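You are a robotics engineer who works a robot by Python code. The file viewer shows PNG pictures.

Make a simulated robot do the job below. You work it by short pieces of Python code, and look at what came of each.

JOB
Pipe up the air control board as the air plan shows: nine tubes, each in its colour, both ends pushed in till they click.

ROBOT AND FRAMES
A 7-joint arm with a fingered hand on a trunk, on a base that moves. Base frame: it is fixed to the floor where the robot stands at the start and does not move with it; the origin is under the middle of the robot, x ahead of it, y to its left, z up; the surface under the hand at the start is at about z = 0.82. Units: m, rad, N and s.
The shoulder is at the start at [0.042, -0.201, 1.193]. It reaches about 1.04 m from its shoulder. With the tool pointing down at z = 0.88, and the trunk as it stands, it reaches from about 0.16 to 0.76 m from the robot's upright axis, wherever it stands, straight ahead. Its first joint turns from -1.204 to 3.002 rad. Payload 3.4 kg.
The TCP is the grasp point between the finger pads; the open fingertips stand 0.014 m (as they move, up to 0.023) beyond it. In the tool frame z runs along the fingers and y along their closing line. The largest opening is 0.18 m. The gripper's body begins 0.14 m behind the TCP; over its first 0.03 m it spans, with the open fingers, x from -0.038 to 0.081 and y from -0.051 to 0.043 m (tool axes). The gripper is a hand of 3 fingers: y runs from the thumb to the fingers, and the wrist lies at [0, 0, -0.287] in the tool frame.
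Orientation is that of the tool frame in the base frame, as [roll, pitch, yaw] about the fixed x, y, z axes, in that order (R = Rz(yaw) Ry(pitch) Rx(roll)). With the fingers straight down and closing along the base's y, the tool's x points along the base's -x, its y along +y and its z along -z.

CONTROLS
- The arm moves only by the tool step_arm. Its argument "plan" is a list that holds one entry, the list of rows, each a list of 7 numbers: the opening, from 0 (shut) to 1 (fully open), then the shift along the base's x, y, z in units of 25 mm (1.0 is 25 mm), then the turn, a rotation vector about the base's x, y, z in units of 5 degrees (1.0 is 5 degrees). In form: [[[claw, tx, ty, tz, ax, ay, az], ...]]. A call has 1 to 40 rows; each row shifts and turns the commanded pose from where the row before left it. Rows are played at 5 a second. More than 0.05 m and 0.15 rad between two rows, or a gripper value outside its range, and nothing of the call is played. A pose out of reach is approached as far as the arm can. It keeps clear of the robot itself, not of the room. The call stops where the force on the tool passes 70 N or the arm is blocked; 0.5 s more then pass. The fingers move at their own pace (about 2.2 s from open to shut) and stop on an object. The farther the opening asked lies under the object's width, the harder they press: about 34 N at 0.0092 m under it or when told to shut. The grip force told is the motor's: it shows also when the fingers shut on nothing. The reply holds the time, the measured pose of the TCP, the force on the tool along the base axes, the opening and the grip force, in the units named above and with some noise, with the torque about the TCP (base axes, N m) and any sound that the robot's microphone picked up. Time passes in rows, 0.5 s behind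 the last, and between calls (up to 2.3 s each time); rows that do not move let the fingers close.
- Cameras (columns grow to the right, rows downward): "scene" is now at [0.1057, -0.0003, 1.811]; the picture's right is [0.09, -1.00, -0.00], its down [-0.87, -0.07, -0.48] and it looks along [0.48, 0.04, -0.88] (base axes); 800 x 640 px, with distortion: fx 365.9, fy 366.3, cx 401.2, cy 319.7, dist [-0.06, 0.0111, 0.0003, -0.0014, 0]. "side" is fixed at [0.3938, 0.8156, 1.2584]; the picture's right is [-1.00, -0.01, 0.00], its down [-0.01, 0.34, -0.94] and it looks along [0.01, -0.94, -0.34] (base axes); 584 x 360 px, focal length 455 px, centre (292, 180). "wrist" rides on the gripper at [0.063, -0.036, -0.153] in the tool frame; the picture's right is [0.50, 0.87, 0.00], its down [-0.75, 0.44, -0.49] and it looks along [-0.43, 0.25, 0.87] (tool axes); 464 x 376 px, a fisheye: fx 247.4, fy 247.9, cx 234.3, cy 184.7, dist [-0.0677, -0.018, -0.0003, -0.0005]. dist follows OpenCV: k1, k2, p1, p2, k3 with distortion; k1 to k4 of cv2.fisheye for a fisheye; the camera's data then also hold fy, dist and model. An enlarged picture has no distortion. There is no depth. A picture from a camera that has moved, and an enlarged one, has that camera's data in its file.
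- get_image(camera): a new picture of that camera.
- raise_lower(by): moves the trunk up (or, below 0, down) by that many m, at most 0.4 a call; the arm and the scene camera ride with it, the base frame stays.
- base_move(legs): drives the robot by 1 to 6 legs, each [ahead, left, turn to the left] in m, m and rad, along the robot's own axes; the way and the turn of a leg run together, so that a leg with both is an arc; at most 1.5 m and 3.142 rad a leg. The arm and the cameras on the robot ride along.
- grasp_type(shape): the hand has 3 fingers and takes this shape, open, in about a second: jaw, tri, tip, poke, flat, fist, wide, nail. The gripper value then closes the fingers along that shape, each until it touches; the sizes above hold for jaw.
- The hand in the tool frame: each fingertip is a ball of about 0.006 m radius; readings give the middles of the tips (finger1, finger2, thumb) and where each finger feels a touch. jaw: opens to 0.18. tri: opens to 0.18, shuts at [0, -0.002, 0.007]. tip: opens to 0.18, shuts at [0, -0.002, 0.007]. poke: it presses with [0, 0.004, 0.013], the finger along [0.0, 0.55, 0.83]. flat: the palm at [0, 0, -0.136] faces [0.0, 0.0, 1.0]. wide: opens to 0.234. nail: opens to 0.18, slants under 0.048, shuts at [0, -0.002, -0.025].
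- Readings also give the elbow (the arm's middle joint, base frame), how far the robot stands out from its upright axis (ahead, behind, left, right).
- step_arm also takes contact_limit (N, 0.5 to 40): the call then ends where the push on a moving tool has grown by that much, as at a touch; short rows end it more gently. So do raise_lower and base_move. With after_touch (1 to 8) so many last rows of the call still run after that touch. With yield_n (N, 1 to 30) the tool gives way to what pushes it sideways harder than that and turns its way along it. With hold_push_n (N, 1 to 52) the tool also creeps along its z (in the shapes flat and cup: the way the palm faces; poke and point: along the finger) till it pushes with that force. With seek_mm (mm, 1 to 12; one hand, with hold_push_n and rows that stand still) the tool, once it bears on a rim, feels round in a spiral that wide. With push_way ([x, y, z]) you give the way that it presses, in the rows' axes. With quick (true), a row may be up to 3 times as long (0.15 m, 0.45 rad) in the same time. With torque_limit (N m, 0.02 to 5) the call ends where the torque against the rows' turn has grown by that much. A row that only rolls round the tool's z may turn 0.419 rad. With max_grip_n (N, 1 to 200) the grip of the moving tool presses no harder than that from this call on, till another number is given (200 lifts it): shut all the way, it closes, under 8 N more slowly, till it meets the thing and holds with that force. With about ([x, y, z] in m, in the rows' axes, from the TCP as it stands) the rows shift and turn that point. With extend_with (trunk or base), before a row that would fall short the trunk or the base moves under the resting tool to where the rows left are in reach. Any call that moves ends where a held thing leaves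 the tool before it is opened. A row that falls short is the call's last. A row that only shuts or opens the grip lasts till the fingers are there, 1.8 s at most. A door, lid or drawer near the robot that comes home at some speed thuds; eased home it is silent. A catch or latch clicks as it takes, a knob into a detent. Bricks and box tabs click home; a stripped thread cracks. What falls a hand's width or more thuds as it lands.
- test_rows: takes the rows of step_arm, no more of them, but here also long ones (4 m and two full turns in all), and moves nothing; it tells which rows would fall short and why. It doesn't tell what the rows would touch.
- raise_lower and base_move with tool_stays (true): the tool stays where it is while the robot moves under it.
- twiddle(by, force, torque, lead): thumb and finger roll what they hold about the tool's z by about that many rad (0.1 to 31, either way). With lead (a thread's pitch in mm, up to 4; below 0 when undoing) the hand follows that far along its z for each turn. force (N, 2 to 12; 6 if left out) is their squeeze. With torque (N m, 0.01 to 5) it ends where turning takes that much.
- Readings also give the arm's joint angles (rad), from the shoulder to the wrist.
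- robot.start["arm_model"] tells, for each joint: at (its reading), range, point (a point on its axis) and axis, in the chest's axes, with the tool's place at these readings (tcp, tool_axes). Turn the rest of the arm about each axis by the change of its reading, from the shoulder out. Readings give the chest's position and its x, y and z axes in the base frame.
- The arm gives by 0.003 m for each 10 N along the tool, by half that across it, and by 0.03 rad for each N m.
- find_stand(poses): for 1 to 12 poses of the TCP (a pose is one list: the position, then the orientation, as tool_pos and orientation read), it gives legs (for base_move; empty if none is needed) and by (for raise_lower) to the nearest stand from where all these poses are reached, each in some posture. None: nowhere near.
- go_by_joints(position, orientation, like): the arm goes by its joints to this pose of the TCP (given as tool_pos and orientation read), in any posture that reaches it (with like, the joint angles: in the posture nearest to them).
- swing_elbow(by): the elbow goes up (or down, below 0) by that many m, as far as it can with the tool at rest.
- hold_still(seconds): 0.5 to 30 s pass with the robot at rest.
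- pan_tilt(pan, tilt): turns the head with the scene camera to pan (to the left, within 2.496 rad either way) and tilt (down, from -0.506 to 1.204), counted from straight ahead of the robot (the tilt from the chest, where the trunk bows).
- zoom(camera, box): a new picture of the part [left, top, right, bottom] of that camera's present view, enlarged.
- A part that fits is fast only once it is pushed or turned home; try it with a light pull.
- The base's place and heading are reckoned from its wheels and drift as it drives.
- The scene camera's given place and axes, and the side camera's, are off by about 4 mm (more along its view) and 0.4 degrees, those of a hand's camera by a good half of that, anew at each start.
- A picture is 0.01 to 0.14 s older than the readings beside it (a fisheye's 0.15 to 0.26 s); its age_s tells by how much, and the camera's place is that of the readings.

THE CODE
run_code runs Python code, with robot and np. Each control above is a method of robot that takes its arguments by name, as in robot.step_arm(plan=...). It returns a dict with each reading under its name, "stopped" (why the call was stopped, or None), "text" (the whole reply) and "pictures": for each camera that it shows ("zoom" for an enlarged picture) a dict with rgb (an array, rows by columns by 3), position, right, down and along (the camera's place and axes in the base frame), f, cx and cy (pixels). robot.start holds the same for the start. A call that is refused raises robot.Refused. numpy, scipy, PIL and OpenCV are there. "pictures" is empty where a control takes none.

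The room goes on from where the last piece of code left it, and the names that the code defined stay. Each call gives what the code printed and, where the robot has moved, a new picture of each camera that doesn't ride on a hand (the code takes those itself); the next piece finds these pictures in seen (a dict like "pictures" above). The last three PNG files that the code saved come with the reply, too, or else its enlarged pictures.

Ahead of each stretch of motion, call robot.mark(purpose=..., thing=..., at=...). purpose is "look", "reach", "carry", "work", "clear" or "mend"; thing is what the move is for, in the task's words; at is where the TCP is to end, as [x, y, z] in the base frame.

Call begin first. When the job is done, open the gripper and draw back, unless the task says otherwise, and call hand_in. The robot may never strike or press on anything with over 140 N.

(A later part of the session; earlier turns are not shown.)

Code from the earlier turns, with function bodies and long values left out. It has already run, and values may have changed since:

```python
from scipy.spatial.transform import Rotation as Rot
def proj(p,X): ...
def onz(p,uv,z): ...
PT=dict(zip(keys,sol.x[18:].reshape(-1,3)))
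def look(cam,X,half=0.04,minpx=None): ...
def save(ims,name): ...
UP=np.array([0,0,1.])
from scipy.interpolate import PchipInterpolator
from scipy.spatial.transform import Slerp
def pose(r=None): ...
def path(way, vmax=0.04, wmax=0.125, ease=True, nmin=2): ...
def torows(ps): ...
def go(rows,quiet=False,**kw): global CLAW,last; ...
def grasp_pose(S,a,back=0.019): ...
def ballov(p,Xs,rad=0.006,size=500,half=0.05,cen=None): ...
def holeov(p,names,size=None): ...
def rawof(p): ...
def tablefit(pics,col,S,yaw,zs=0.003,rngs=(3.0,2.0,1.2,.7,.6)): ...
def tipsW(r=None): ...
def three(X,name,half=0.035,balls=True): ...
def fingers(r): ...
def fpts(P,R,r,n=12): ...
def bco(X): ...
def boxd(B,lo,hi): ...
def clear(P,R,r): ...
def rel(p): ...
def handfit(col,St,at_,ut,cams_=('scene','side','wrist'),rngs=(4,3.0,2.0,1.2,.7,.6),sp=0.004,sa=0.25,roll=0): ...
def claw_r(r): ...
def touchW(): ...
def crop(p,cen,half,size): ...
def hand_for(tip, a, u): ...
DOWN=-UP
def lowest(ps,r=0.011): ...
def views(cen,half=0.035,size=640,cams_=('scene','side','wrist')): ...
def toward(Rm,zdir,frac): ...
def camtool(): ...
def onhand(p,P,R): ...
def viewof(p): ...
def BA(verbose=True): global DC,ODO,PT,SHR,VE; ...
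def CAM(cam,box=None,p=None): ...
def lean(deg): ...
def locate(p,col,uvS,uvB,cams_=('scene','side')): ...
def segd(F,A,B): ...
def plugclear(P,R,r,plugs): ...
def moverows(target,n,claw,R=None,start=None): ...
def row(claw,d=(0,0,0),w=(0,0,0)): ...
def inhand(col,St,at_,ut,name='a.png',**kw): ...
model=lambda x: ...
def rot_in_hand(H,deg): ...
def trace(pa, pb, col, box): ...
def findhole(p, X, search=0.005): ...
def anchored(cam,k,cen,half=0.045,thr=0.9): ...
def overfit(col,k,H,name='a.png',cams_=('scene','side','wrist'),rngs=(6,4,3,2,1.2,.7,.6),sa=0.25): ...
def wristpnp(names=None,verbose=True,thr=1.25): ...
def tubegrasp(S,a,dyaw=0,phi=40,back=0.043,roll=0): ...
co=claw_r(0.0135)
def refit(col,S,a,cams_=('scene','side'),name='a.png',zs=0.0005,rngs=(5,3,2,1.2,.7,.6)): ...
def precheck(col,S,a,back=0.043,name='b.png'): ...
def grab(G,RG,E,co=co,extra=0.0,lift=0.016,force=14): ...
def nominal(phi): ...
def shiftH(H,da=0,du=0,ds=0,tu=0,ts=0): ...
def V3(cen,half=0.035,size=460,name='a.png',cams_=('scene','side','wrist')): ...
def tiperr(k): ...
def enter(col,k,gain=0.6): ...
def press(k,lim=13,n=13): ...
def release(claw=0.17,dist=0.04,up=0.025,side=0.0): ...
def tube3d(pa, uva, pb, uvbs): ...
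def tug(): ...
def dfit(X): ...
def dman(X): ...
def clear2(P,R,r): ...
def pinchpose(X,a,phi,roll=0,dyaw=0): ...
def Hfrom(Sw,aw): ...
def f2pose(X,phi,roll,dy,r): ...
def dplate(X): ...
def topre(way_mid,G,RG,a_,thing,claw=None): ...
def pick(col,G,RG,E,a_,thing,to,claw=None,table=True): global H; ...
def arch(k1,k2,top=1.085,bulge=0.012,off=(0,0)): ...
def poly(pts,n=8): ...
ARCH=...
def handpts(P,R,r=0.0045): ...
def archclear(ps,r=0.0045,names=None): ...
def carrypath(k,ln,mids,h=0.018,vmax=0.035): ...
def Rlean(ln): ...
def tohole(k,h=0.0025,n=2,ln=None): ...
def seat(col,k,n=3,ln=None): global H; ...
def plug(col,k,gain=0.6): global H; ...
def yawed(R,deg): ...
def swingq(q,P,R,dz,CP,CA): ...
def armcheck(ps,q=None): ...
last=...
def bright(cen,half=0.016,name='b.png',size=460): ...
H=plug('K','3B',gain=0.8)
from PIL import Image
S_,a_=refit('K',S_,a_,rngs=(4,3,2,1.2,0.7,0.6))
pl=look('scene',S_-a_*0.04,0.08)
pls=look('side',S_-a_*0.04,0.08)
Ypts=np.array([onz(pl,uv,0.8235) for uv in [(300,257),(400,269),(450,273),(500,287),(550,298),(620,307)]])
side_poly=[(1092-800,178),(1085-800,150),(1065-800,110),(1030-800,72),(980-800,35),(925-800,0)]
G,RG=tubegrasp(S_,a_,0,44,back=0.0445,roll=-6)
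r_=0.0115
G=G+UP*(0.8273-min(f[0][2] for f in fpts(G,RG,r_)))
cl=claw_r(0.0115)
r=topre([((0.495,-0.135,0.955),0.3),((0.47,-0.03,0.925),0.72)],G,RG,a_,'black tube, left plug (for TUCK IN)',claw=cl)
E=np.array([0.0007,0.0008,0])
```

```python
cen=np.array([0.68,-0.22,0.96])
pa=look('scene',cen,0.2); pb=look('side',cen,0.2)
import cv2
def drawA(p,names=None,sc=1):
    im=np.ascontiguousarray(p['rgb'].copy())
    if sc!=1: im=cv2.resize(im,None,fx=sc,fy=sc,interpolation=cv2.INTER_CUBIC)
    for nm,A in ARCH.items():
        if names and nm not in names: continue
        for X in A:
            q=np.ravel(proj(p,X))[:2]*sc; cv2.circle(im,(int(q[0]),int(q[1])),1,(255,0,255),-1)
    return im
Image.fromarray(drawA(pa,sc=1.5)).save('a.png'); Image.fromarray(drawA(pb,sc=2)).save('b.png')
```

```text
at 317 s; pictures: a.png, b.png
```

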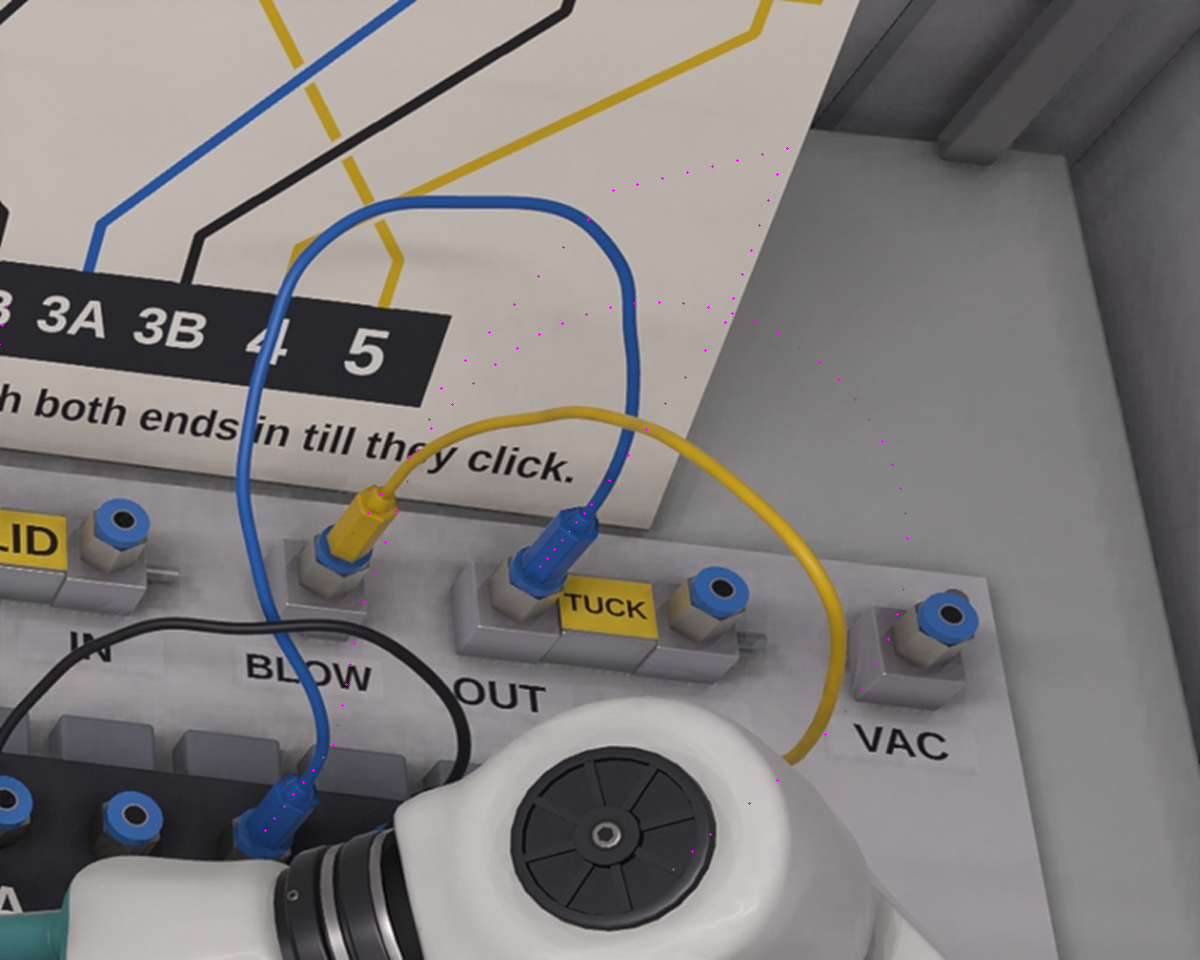

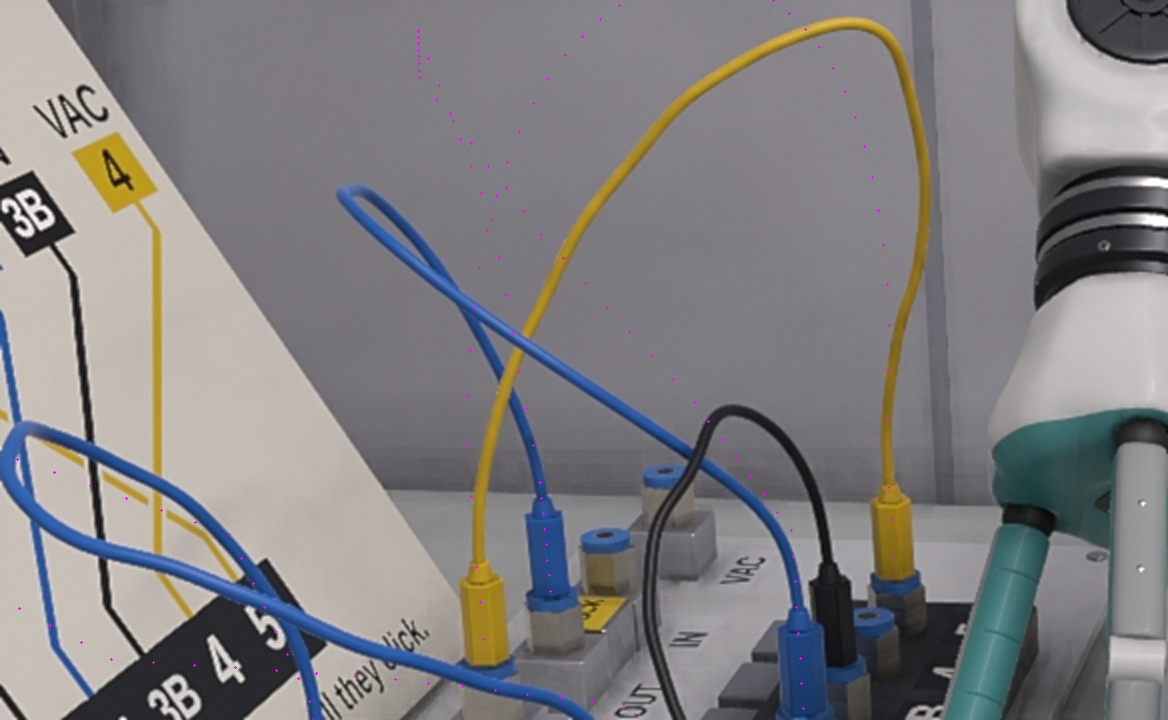

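```python
from scipy.interpolate import splprep,splev
def rayof(p,uv):
    X=onz(p,uv,0.85); C=np.array(p['position']); d=X-C; 
    d2=np.array(p['along'])+np.array(p['right'])*(uv[0]-p['cx'])/p['f']+np.array(p['down'])*(uv[1]-p['cy'])/p['f']
    return C,d2/np.linalg.norm(d2)
def dense(U,n=120):
    U=np.array(U,float); t=np.r_[0,np.cumsum(np.linalg.norm(np.diff(U,axis=0),axis=1))]
    return PchipInterpolator(t,U)(np.linspace(0,t[-1],n))
def curve3d(pa,Ua,pb,Ub,n=120):
    A=dense(Ua,n);B=dense(Ub,n)
    Ca=np.array(pa['position']);Cb=np.array(pb['position'])
    da=np.array([rayof(pa,u)[1] for u in A]);db=np.array([rayof(pb,u)[1] for u in B])
    cr=np.cross(da[:,None],db[None]);D=np.abs(cr@(Cb-Ca))/np.linalg.norm(cr,axis=2)
    C=np.full((n,n),1e9);C[0,0]=D[0,0];bk={}
    for i in range(n):
        for j in range(n):
            if i==j==0: continue
            c=[(C[i-1,j-1]+2*D[i,j],(i-1,j-1)) if i and j else (1e9,0),(C[i-1,j]+D[i,j]+0.0005,(i-1,j)) if i else (1e9,0),(C[i,j-1]+D[i,j]+0.0005,(i,j-1)) if j else (1e9,0)]
            C[i,j],bk[i,j]=min(c,key=lambda x:x[0])
    ij=(n-1,n-1);out=[];res=[]
    while ij!=(0,0):
        i,j=ij; M=np.array([da[i],-db[j]]).T; s=np.linalg.lstsq(M,Cb-Ca,rcond=None)[0]
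        out.append((Ca+da[i]*s[0]+Cb+db[j]*s[1])/2);res.append(D[i,j]);ij=bk[ij]
    out=np.array(out[::-1]);print('res mm',np.round(np.percentile(res,[50,90,100])*1000,1),'len',np.linalg.norm(np.diff(out[::6],axis=0),axis=1).sum().round(3))
    return out[::3]
Ya=np.array([(380,490),(420,455),(480,425),(570,412),(650,428),(730,480),(800,545),(838,620),(832,700),(795,760),(740,812),(700,850)])/1.5
Yb=np.array([(480,570),(485,460),(520,345),(570,245),(640,150),(700,85),(780,40),(850,22),(895,45),(925,170),(915,285),(892,380),(887,490)])/2
print(np.ravel(proj(pa,PT['5']+UP*0.034))*1.5)
Ya[-1]=np.ravel(proj(pa,PT['5']+UP*0.034))[:2]
Yc=curve3d(pa,Ya,pb,Yb);print(Yc[::4].round(3))
Aa=np.array([(300,778),(322,735),(305,675),(265,595),(243,490),(260,370),(295,265),(370,208),(470,202),(560,208),(620,265),(632,370),(622,460),(585,512)])/1.5
Ab=np.array([(798,610),(790,555),(750,495),(660,430),(550,360),(450,290),(380,238),(343,200),(352,188),(390,210),(440,268),(500,370),(535,455),(543,505)])/2
Ac=curve3d(pa,Aa,pb,Ab);print(Ac[::4].round(3))
```

```text
[712.8037 832.342 ]
res mm [0.3 0.8 2.2] len 0.426
[[ 0.709 -0.181  0.904]
 [ 0.703 -0.184  0.944]
 [ 0.688 -0.189  0.982]
 [ 0.668 -0.197  1.015]
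 [ 0.641 -0.197  1.046]
 [ 0.612 -0.2    1.067]
 [ 0.592 -0.21   1.073]
 [ 0.574 -0.221  1.067]
 [ 0.567 -0.234  1.037]
 [ 0.572 -0.25   0.991]
 [ 0.586 -0.266  0.944]
 [ 0.592 -0.27   0.898]]
res mm [0.5 1.2 2.1] len 0.421
[[ 0.598 -0.141  0.905]
 [ 0.606 -0.135  0.938]
 [ 0.624 -0.113  0.966]
 [ 0.645 -0.101  0.986]
 [ 0.668 -0.1    1.004]
 [ 0.692 -0.103  1.021]
 [ 0.718 -0.121  1.035]
 [ 0.731 -0.158  1.031]
 [ 0.738 -0.198  1.021]
 [ 0.728 -0.226  0.992]
 [ 0.717 -0.241  0.957]
 [ 0.708 -0.25   0.92 ]]
at 317 s; pictures: none, as the robot has not moved
```

```python
def withplugs(C,k1,k2): return np.concatenate([C]+[np.array([PT[k]+UP*z for z in (0.008,0.018,0.028)]) for k in (k1,k2)])
ARCH['Y1']=withplugs(Yc,'BL','5'); ARCH['a']=withplugs(Ac,'3A','TO')
for ln in (0,-5,-10):
    ps=carrypath('TI',ln,[((0.44,0.0,0.96),0.25),((0.475,-0.15,1.07),0.6),((0.555,-0.30,1.135),0.9),((0.675,-0.322,1.10),1.0),((0.70,-0.318,1.02),1.0)])
    print(ln,ps[-1][0].round(3)); archclear(ps); armcheck(ps)
    tips=np.array([p[0]+p[1]@(H['S']+H['a']*0.013) for p in ps])
    print('plug tip to Y1',np.linalg.norm(tips[:,None]-ARCH['Y1'][None],axis=2).min().round(3))
print(robot.test_rows(plan=[torows(ps)])['text'])
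```

```text
0 [ 0.701 -0.309  0.953]
25 {('a', 'fing'): (0.035, 24)}
{('Y1', 'fore'): (0.027, 0)} q [ 1.35  1.17 -1.05  1.09 -1.74  1.26  0.99] q6max 1.83 elbow [ 0.216 -0.297  1.153]
plug tip to Y1 0.062
-5 [ 0.701 -0.309  0.953]
26 {('a', 'fing'): (0.035, 25)}
{('wall', 'fore'): (0.047, 18), ('Y1', 'fore'): (0.027, 0)} q [ 1.34  1.16 -1.03  1.05 -1.7   1.26  0.87] q6max 1.83 elbow [ 0.217 -0.296  1.151]
plug tip to Y1 0.061
-10 [ 0.701 -0.309  0.953]
26 {('a', 'fing'): (0.036, 25)}
{('wall', 'fore'): (0.037, 18), ('Y1', 'fore'): (0.027, 0)} q [ 1.33  1.15 -1.01  1.01 -1.66  1.28  0.74] q6max 1.83 elbow [ 0.22  -0.294  1.149]
plug tip to Y1 0.061
every row is in reach
fingertips at the last pose, as now bent (base frame): [[0.701, -0.306, 0.942], [0.706, -0.301, 0.946], [0.707, -0.311, 0.946]]
at 317 s; pictures: scene, side
```

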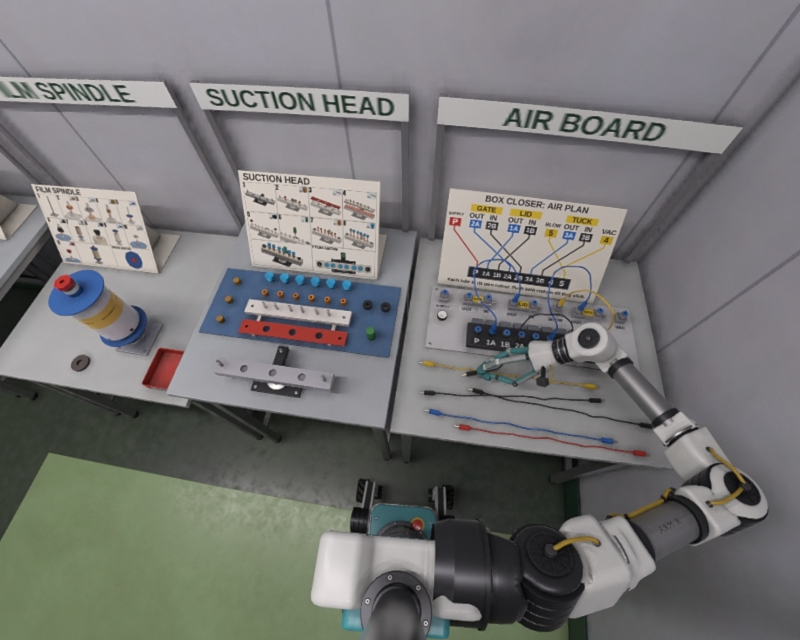

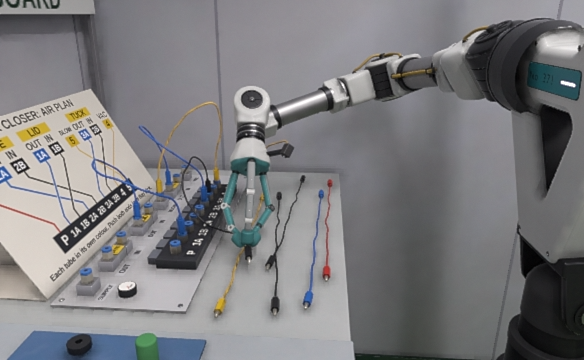

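```python
ps=carrypath('TI',-5,[((0.44,0.0,0.96),0.25),((0.475,-0.15,1.075),0.6),((0.56,-0.295,1.145),0.9),((0.675,-0.32,1.11),1.0),((0.70,-0.316,1.02),1.0)])
archclear(ps)
r=go(torows(ps)+[row(0)]*2)
H=overfit('K','TI',H,rngs=(12,8,5,3,2,1.2,0.7,0.6))
pa=look('scene',(0.66,-0.25,0.98),0.2); pb=look('side',(0.66,-0.25,0.98),0.2); save([pa['rgb'],cv2.resize(pb['rgb'],None,fx=1.3,fy=1.3)],'b.png')
```

```text
26 {('a', 'fing'): (0.035, 25)}
time_s: 322.4 | tool_pos: [0.7012, -0.3091, 0.9525] | orientation: [-2.913, 0.427, -2.557] | ft_force: [-0.1, -0.3, -0.1] | mean force: [-0.25, 0.02, -0.58] | ft_torque: [0.0, 0.02, -0.05] | gripper_width: 0.0001 | finger_force: 6.4 | fingertips: [[0.002, 0.0045, 0.0081], [-0.0053, 0.0042, 0.0094], [0.0005, -0.0036, 0.0076]] | joint angles: [1.306, 1.168, -0.981, 1.08, -1.719, 1.278, 0.88] | elbow: [0.2143, -0.2926, 1.1532] | joints allow a turn about the tool's z of: [2.094, -3.84]
scene hole shift mm [ 0.4 -0. ] score 1.88
side hole shift mm [0.2 0.2] score 0.87
wrist hole shift mm [ 0.1 -1.6] score 1.95
tip-hole mm [-8.2  4.1 20.6] axis [-0.215  0.045 -0.975] fit 0.09 [18, 30, 20] [-0.002 -0.002  0.002  0.22   0.048  0.372]
at 322 s; pictures: scene, side, a.png, b.png
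```

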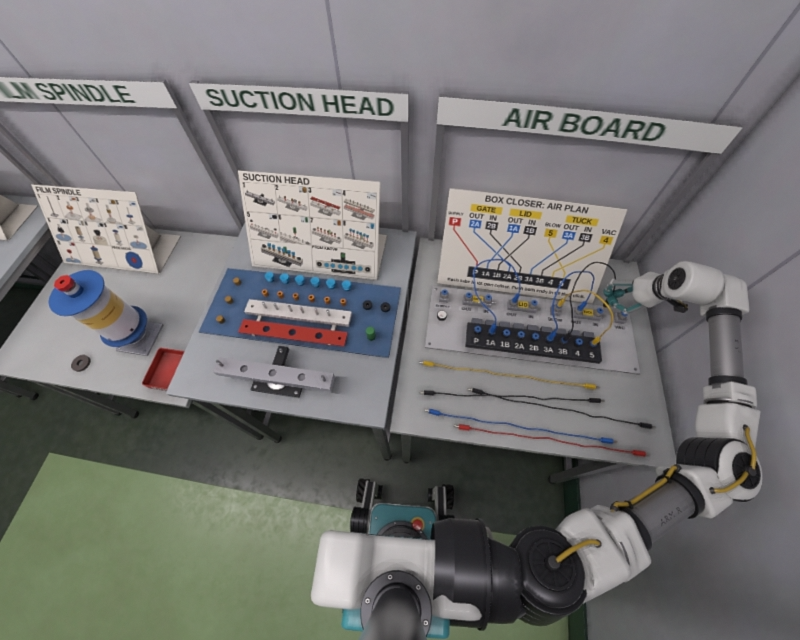

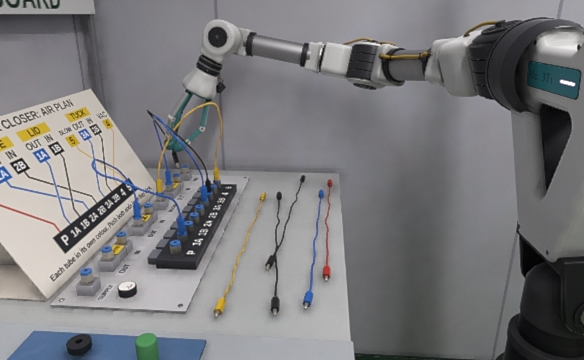

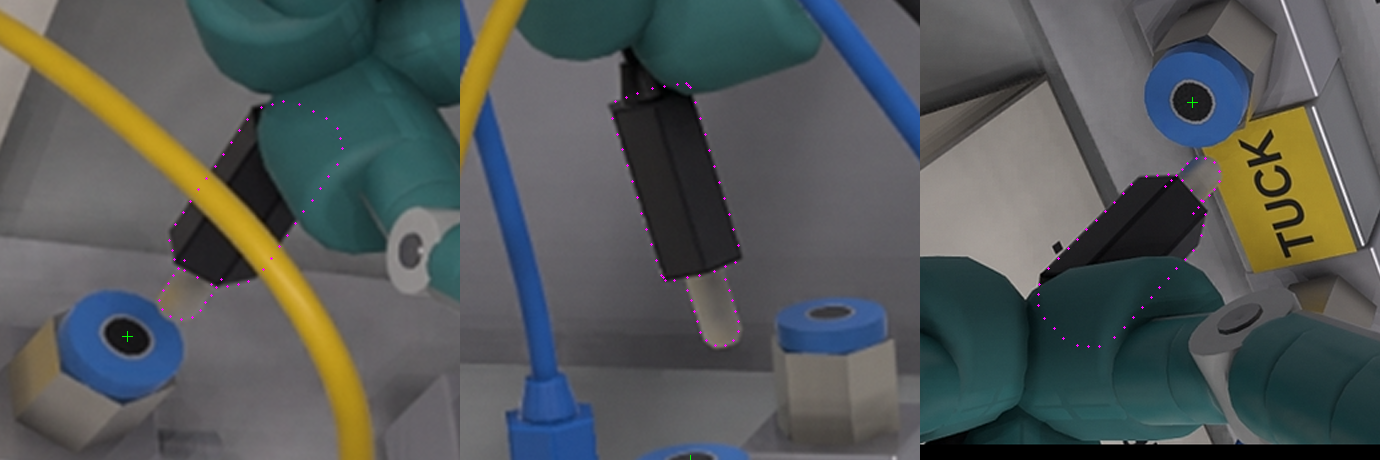

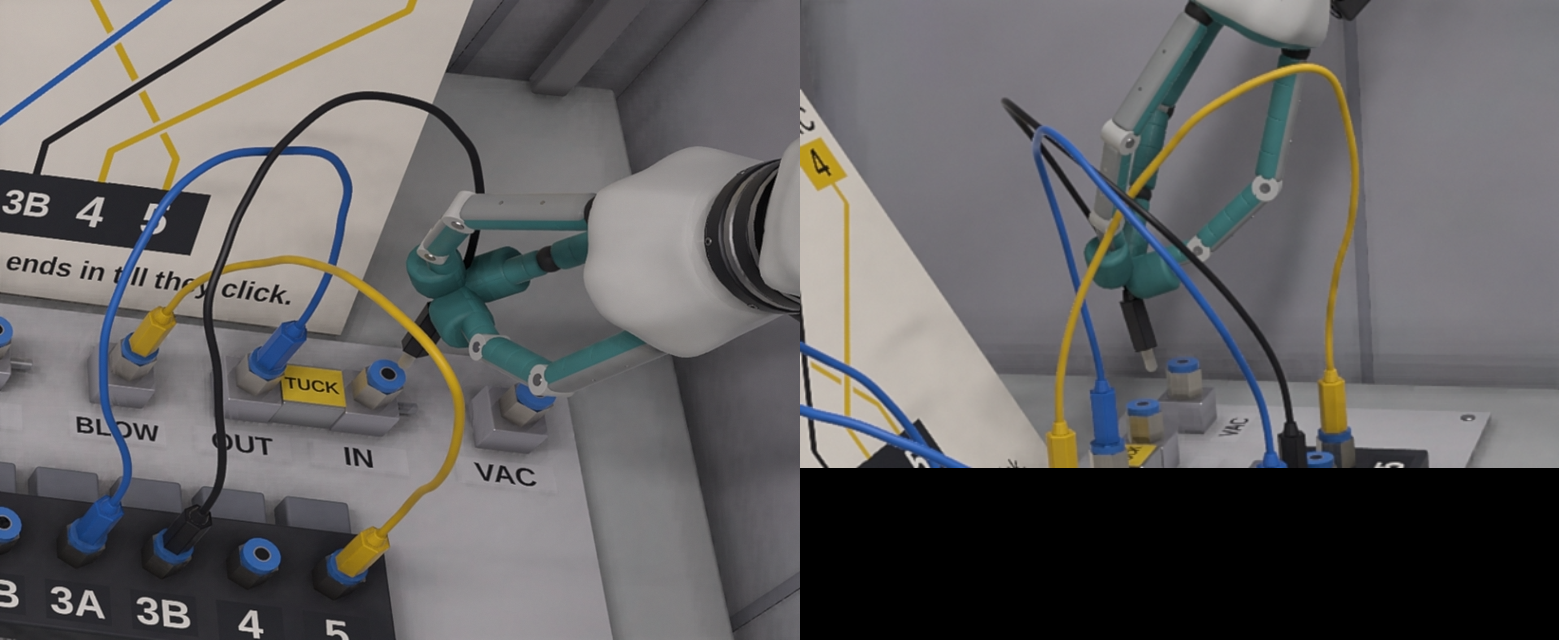

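```python
P,R=pose(); Pt,Rt=hand_for(PT['TI']+UP*0.0035,DOWN,R@H['u'])
ps=[(P,R,0),(Pt,Rt,0),(Pt-UP*0.016,Rt,0)]
archclear(ps); armcheck(ps)
seat('K','TI')
```

```text
3 {('Y1', 'fing'): (0.039, 2), ('a', 'fing'): (0.027, 2), ('Y1', 'body'): (0.028, 2)}
{} q [ 1.07  1.32 -0.97  1.29 -1.66  0.88  0.92] q6max 1.27 elbow [ 0.154 -0.32   1.139]
[0.695, -0.3103, 0.9349] None
scene hole shift mm [-0.   0.5] score 1.06
side hole shift mm [0.2 0.1] score 1.0
wrist hole shift mm [ 0.7 -2.4] score 1.38
tip-hole mm [-1.2  1.6  3.1] axis [-0.04   0.014 -0.999] fit 0.08 [19, 30, 21] [-0.    -0.001  0.001  0.039  0.017  0.536]
scene hole shift mm [-0.1  0.5] score 1.19
side hole shift mm [0.1 0. ] score 1.02
wrist hole shift mm [ 0.5 -1.2] score 1.08
tip-hole mm [ 0.1 -0.4  2.4] axis [-0.007 -0.002 -1.   ] fit 0.1 [18, 30, 21] [ 0.001  0.001 -0.001  0.005 -0.002  0.542]
err [ 0.0684 -0.4497  2.373 ] depth mm 7.5 [0.0, -0.1, 0.6]
time_s: 329.9 | tool_pos: [0.6938, -0.3102, 0.918] | orientation: [-2.675, 0.605, -2.43] | ft_force: [-0.1, -0.5, 5.7] | ft_torque: [-0.02, -0.02, 0.04] | gripper_width: 0.0001 | finger_force: 20.2 | fingertips: [[-0.0001, 0.0051, 0.0068], [-0.0052, 0.0039, 0.008], [0.0005, -0.0036, 0.0076]] | joint angles: [1.035, 1.354, -0.97, 1.349, -1.67, 0.799, 0.953] | elbow: [0.1424, -0.3207, 1.143] | joints allow a turn about the tool's z of: [1.92, -3.84] | stopped in row 12: the force on the tool changed by as much as was asked; the commanded pose now lies on the row's line, as far along as the tool got
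snap False
at 330 s; pictures: scene, side, c.png, a.png
```

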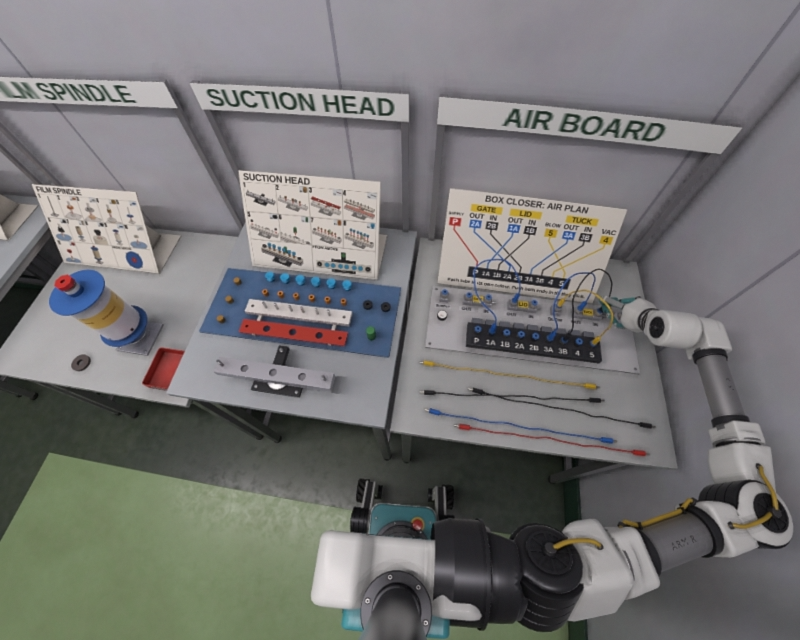

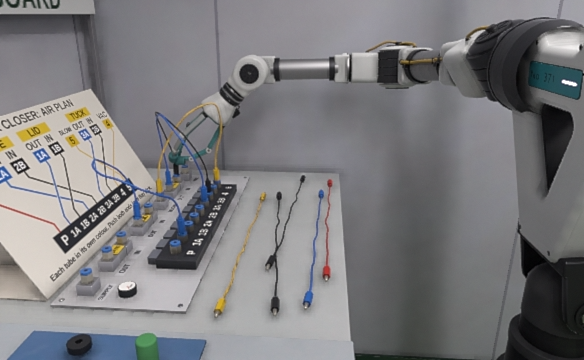

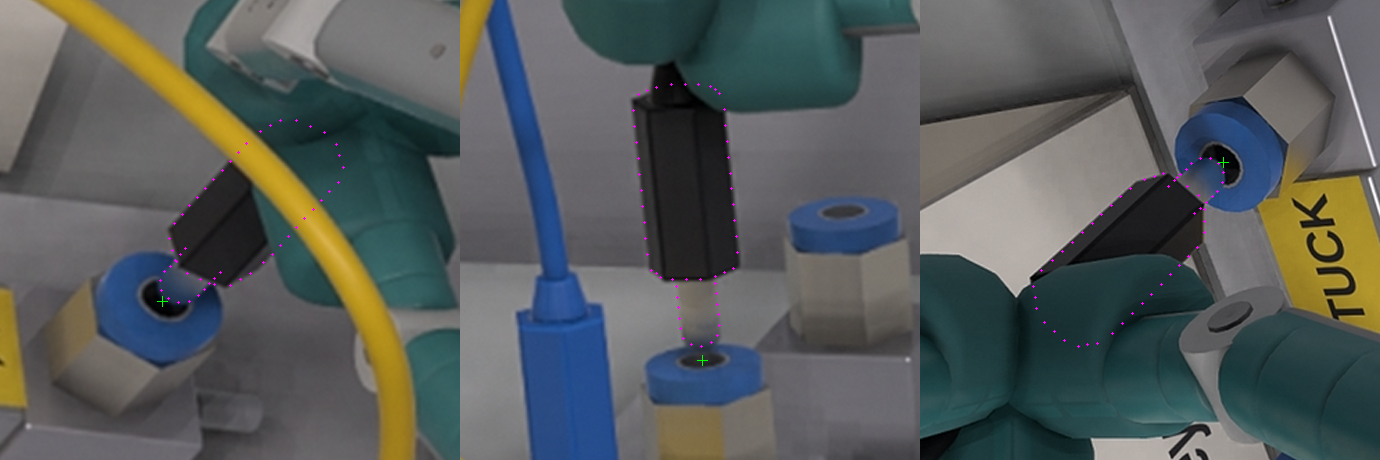

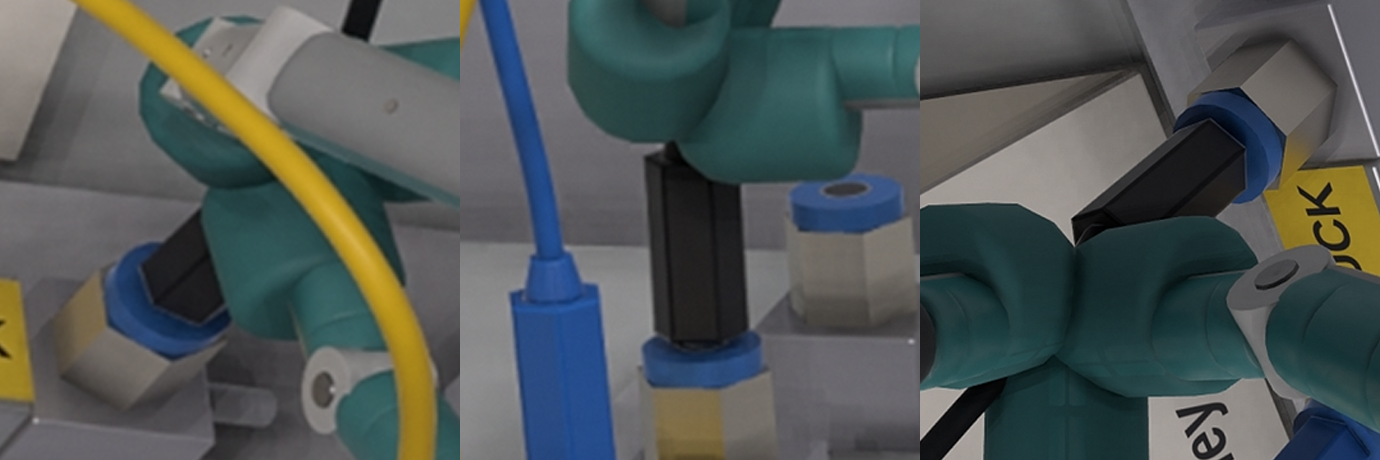

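```python
print(last['text'][-300:])
ok,r=press('TI',lim=11,n=6); print('snap',ok)
if ok: tug()
bright(PT['TI']+UP*0.012,half=0.025)
```

```text
on: [0.0243, 0.2458, 1.1943]
chest axes: [[0.9972, -0.0004, -0.0742], [0.0009, 1.0, 0.0055], [0.0742, -0.0055, 0.9972]]
head pan, tilt: [0.086, 1.066]
stopped in row 12: the force on the tool changed by as much as was asked; the commanded pose now lies on the row's line, as far along as the tool got
time_s: 331.9 | tool_pos: [0.6943, -0.3092, 0.9134] | orientation: [-2.666, 0.614, -2.427] | ft_force: [-0.1, 0.5, 13.4] | ft_torque: [0.03, -0.15, -0.01] | gripper_width: 0.0001 | finger_force: 20.3 | fingertips: [[-0.0001, 0.0051, 0.0068], [-0.0052, 0.0039, 0.008], [0.0005, -0.0036, 0.0076]] | joint angles: [1.016, 1.356, -0.972, 1.349, -1.663, 0.77, 0.951] | elbow: [0.1379, -0.3215, 1.1417] | joints allow a turn about the tool's z of: [1.92, -3.84] | heard: snap
snap True
tug [0.6933, -0.3116, 0.9196] [-0.5, -0.5, -3.6] stopped in row 6: the force on the tool changed by as much as was asked; the commanded pose now lies on the row's line, as far along as the tool got
at 334 s; pictures: scene, side, b.png
```

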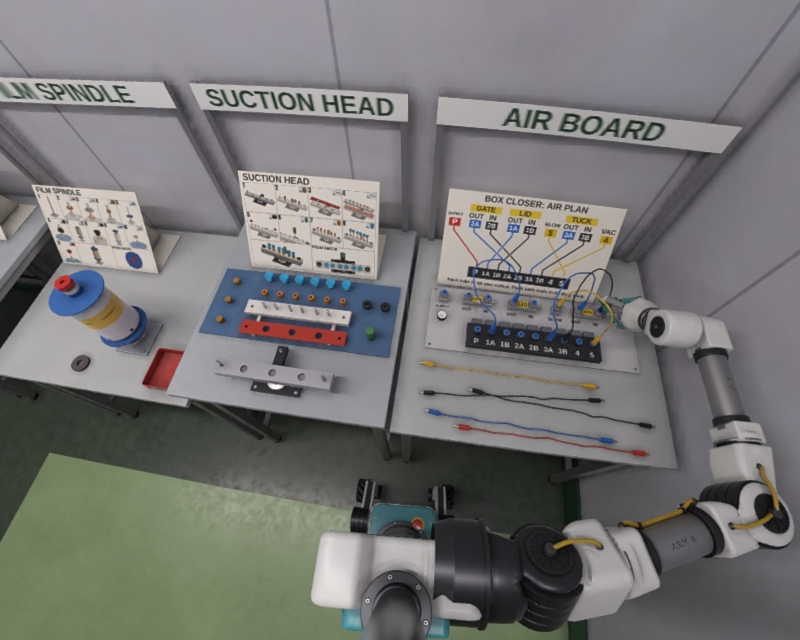

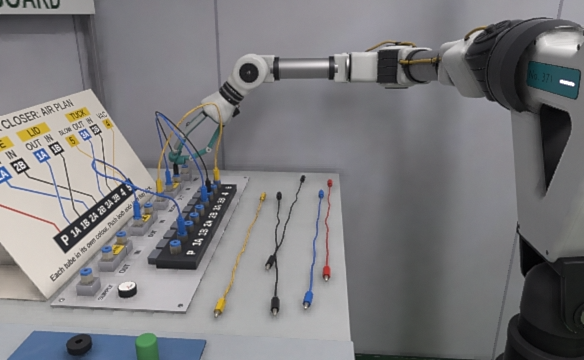

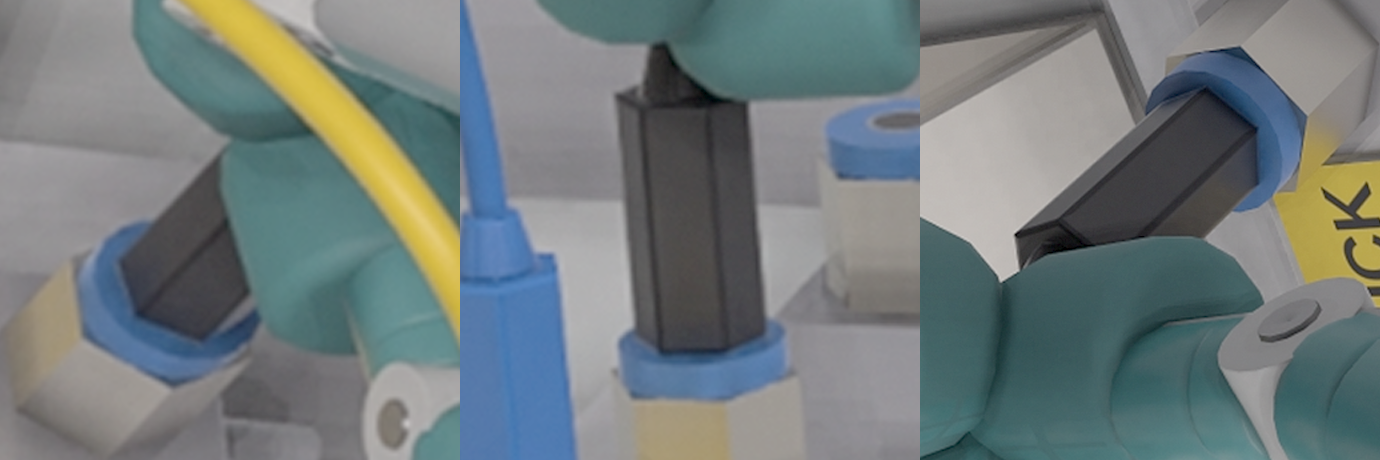

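```python
r=release(claw=0.17,dist=0.04,up=0.025)
pl=look('scene',(0.46,-0.26,0.827),0.09); pls=look('side',(0.46,-0.26,0.827),0.09)
save([pl['rgb'],pls['rgb']],'b.png')
pa=look('scene',(0.66,-0.25,0.98),0.2); pb=look('side',(0.66,-0.25,0.98),0.2); save([pa['rgb'],cv2.resize(pb['rgb'],None,fx=1.3,fy=1.3)],'c.png')
```

```text
released [0.6509, -0.3124, 0.9424] [0.5, 0.3, 0.0] None False
at 337 s; pictures: scene, side, b.png, c.png
```

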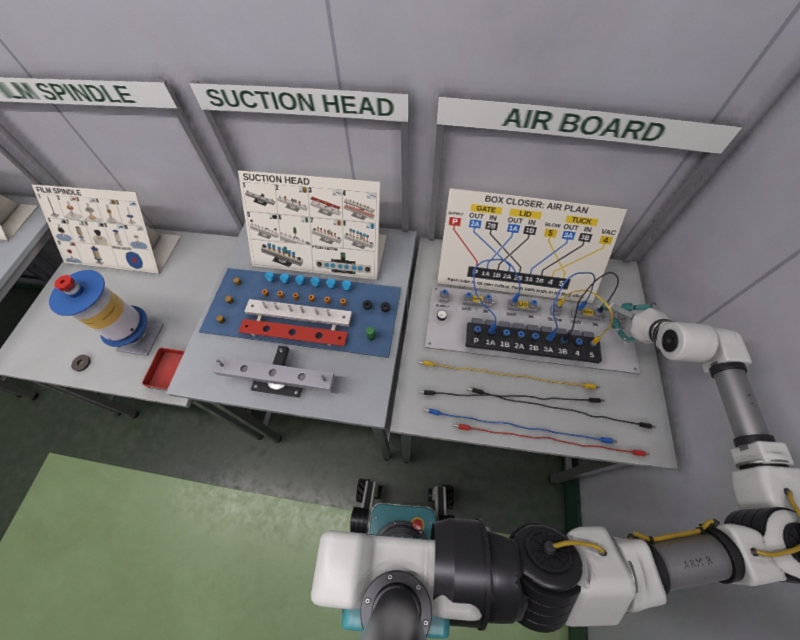

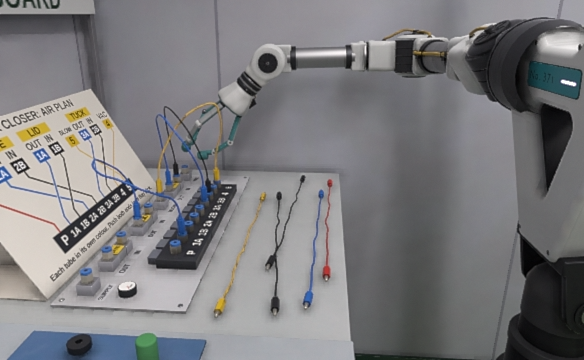

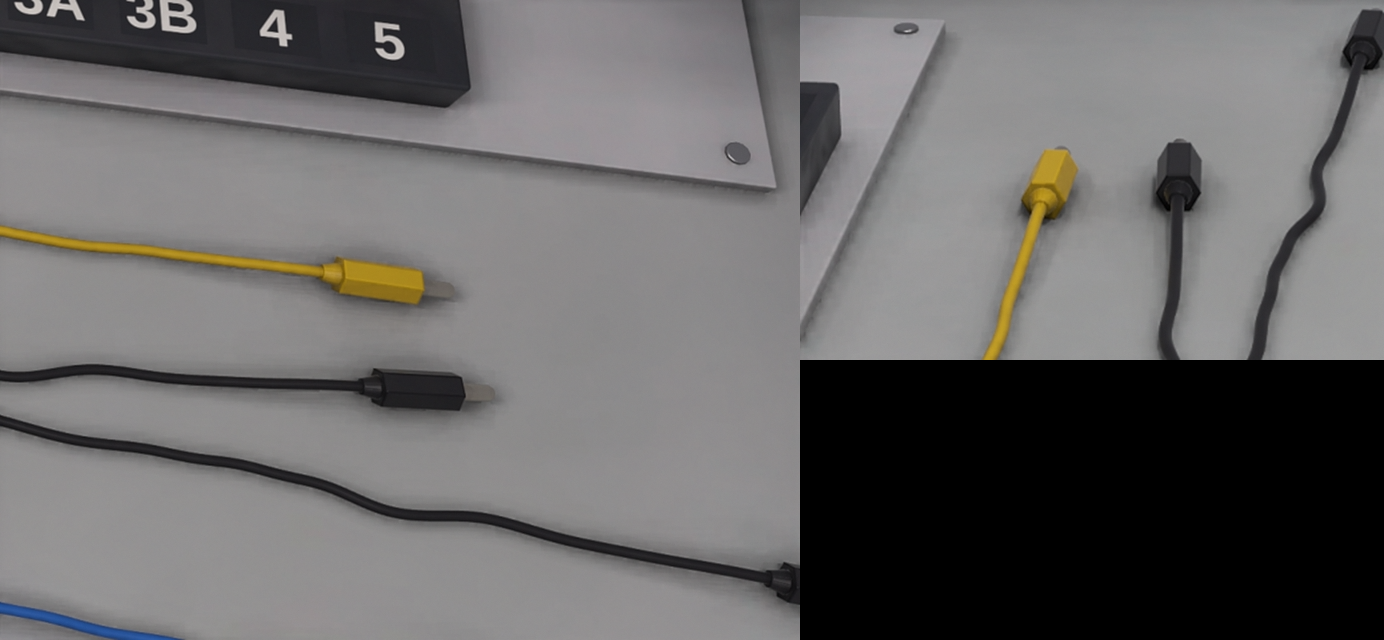

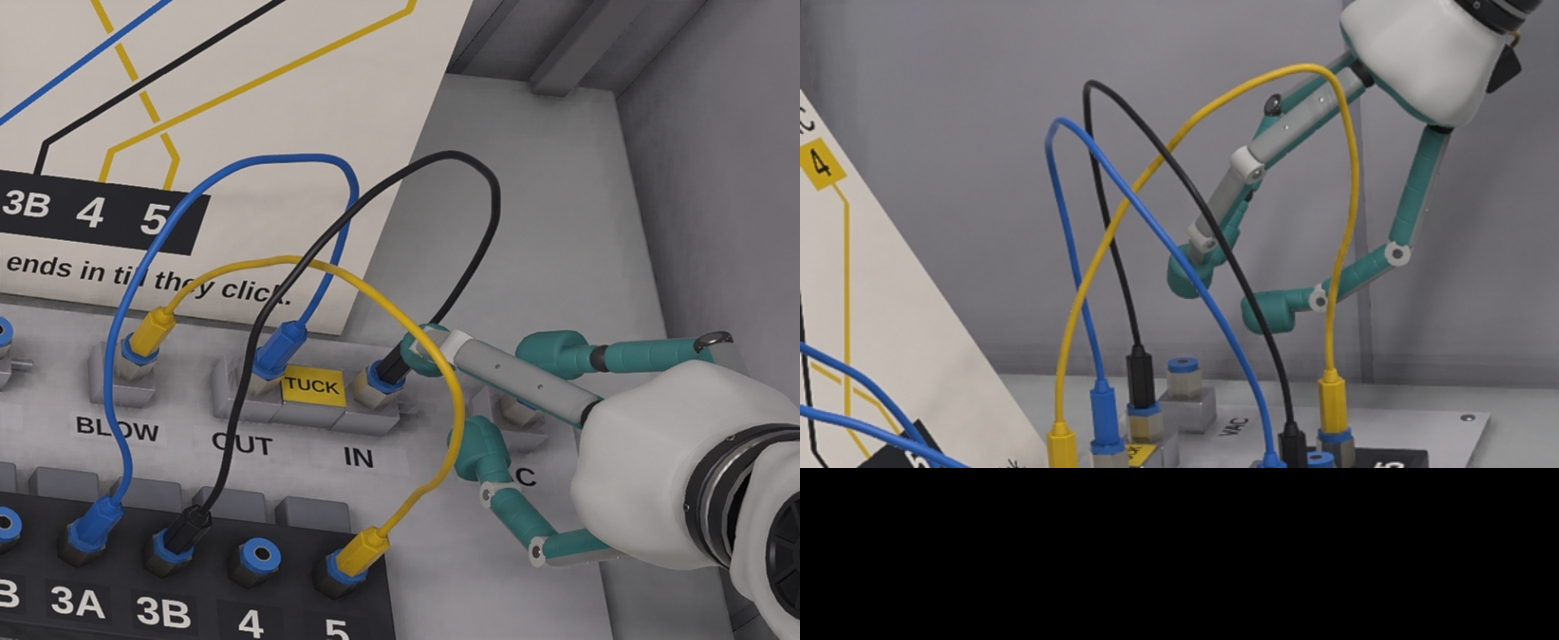

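```python
Ka=np.array([(200,510),(228,470),(243,400),(255,325),(290,275),(340,218),(395,175),(450,153),(485,170),(497,205),(478,260),(438,322),(408,350)])
Kb=(np.array([(1291,432),(1285,380),(1262,310),(1225,235),(1180,170),(1130,112),(1093,82),(1086,95),(1090,140),(1103,210),(1122,285),(1137,345)])-[800,0])/1.3
Kc=curve3d(pa,Ka,pb,Kb); ARCH['K1']=withplugs(Kc,'3B','TI')
Aa=np.array([(110,503),(128,470),(112,420),(108,350),(130,280),(170,212),(220,170),(280,158),(335,162),(356,190),(345,240),(322,292),(297,322)])
Ab=(np.array([(1272,455),(1262,400),(1235,335),(1190,265),(1140,195),(1095,143),(1060,120),(1049,145),(1058,200),(1078,280),(1096,340),(1103,378)])-[800,0])/1.3
Ac=curve3d(pa,Aa,pb,Ab); ARCH['a']=withplugs(Ac,'3A','TO')
print(Kc[::5].round(3))
S_,a_,ims=locate(pl,'Y',(453,292),(325,271)); save(ims,'a.png')
S_,a_=refit('Y',S_,a_,rngs=(3,2,1.2,.7,.6))
side_poly=[(1043-800,210),(1025-800,262),(1010-800,310),(993-800,358)]
for uv in [(310,270),(290,268),(250,264)]: print(tube3d(pl,uv,pls,side_poly))
G,RG=tubegrasp(S_,a_,0,43,back=0.0445,roll=0); print(G,S_-a_*0.0445, plugclear(G,RG,0.0135,[(S_,a_)]))
```

```text
res mm [0.6 1.3 5.3] len 0.435
res mm [0.5 1.1 2.2] len 0.428
[[ 0.597 -0.185  0.9  ]
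 [ 0.601 -0.183  0.944]
 [ 0.612 -0.173  0.986]
 [ 0.631 -0.167  1.024]
 [ 0.655 -0.186  1.047]
 [ 0.679 -0.213  1.06 ]
 [ 0.703 -0.257  1.051]
 [ 0.715 -0.3    0.997]
 [ 0.711 -0.312  0.948]
 [ 0.704 -0.31   0.901]]
[ 0.4718 -0.27    0.8273 -1.6554 -0.0024  0.0329] 0.09 [35, 37]
plug [ 0.4719 -0.2698  0.8274 -1.6552 -0.0026  0.0307] 0.08 [35, 37]
(np.float64(4.264987116566625), array([ 0.4747, -0.2315,  0.829 ]))
(np.float64(2.867270848726585), array([ 0.4736, -0.2226,  0.8325]))
(np.float64(0.012306033864014168), array([ 0.4715, -0.205 ,  0.8395]))
[ 0.4758 -0.2231  0.8368] [ 0.4756 -0.2255  0.8274] [np.float64(0.0091), np.float64(0.013), np.float64(0.013)]
at 337 s; pictures: a.png
```

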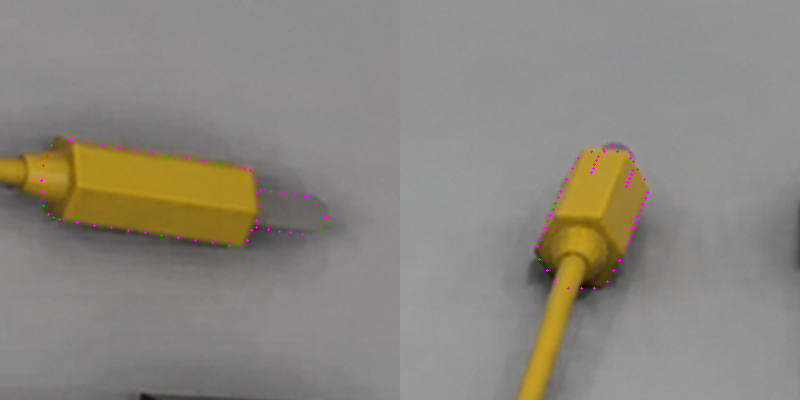

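```python
def preps(way_mid,G,RG,a_,claw=None):
    claw=co if claw is None else claw
    P,R=pose(); PRE=G+UP*0.016-a_*0.002
    Rm=Slerp([0,1],Rot.from_matrix([R,RG]))
    way=[(P,R,0.17)]+[(np.array(X),(Rm(f).as_matrix() if np.isscalar(f) else f),0.13) for X,f in way_mid]+[(PRE+UP*0.035-a_*0.015,Rm(0.96).as_matrix(),claw),(PRE,RG,claw)]
    return path(way,vmax=0.04,wmax=0.14)
P,R=pose()
mids=[((0.595,-0.345,0.955),0.05),((0.52,-0.345,0.955),0.25),((0.47,-0.28,0.93),0.65)]
ps=preps(mids,G,RG,a_); archclear(ps,r=0.02); armcheck(ps); print(np.degrees(Rot.from_matrix(RG@R.T).magnitude()))
```

```text
19 {('Y1', 'fing'): (0.034, 12), ('Y1', 'body'): (0.033, 0), ('Y1', 'cam'): (0.031, 14), ('a', 'cam'): (0.034, 18)}
{('wall', 'fore'): (0.032, 3), ('wall', 'elbow'): (0.044, 4)} q [ 1.56  1.02 -1.74  1.78 -2.22  1.97  0.28] q6max 2.01 elbow [ 0.269 -0.265  1.165]
114.97865953003829
at 337 s; pictures: none, as the robot has not moved
```

```python
r=topre(mids,G,RG,a_,'yellow tube, right plug (for port 4)')
if r: S2,a2=precheck('Y',S_,a_); print(S2-S_, tipsW())
```

```text
time_s: 341.3 | tool_pos: [0.4749, -0.2195, 0.8539] | orientation: [2.643, -0.692, -0.942] | ft_force: [-0.6, -0.2, -0.8] | mean force: [-0.12, 0.08, -0.8] | ft_torque: [0.0, -0.01, -0.01] | gripper_width: 0.0151 | finger_force: 0.1 | fingertips: [[0.0122, 0.0064, 0.0076], [-0.012, 0.0078, 0.0077], [-0.0004, -0.0136, 0.007]] | joint angles: [1.663, 1.002, -1.883, 1.792, -2.159, 1.929, 0.333] | elbow: [0.2762, -0.2562, 1.1859] | joints allow a turn about the tool's z of: [2.618, -3.491]
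PRE [ 0.476  -0.2211  0.8528]
plug [ 0.4731 -0.2686  0.8272 -1.6516 -0.0067 -0.0516] 0.08 [25]
[ 0.0012  0.0012 -0.0002] [[ 0.4743 -0.2344  0.8589]
 [ 0.4621 -0.2198  0.8439]
 [ 0.4864 -0.2207  0.8439]]
at 341 s; pictures: scene, side, c.png, b.png
```

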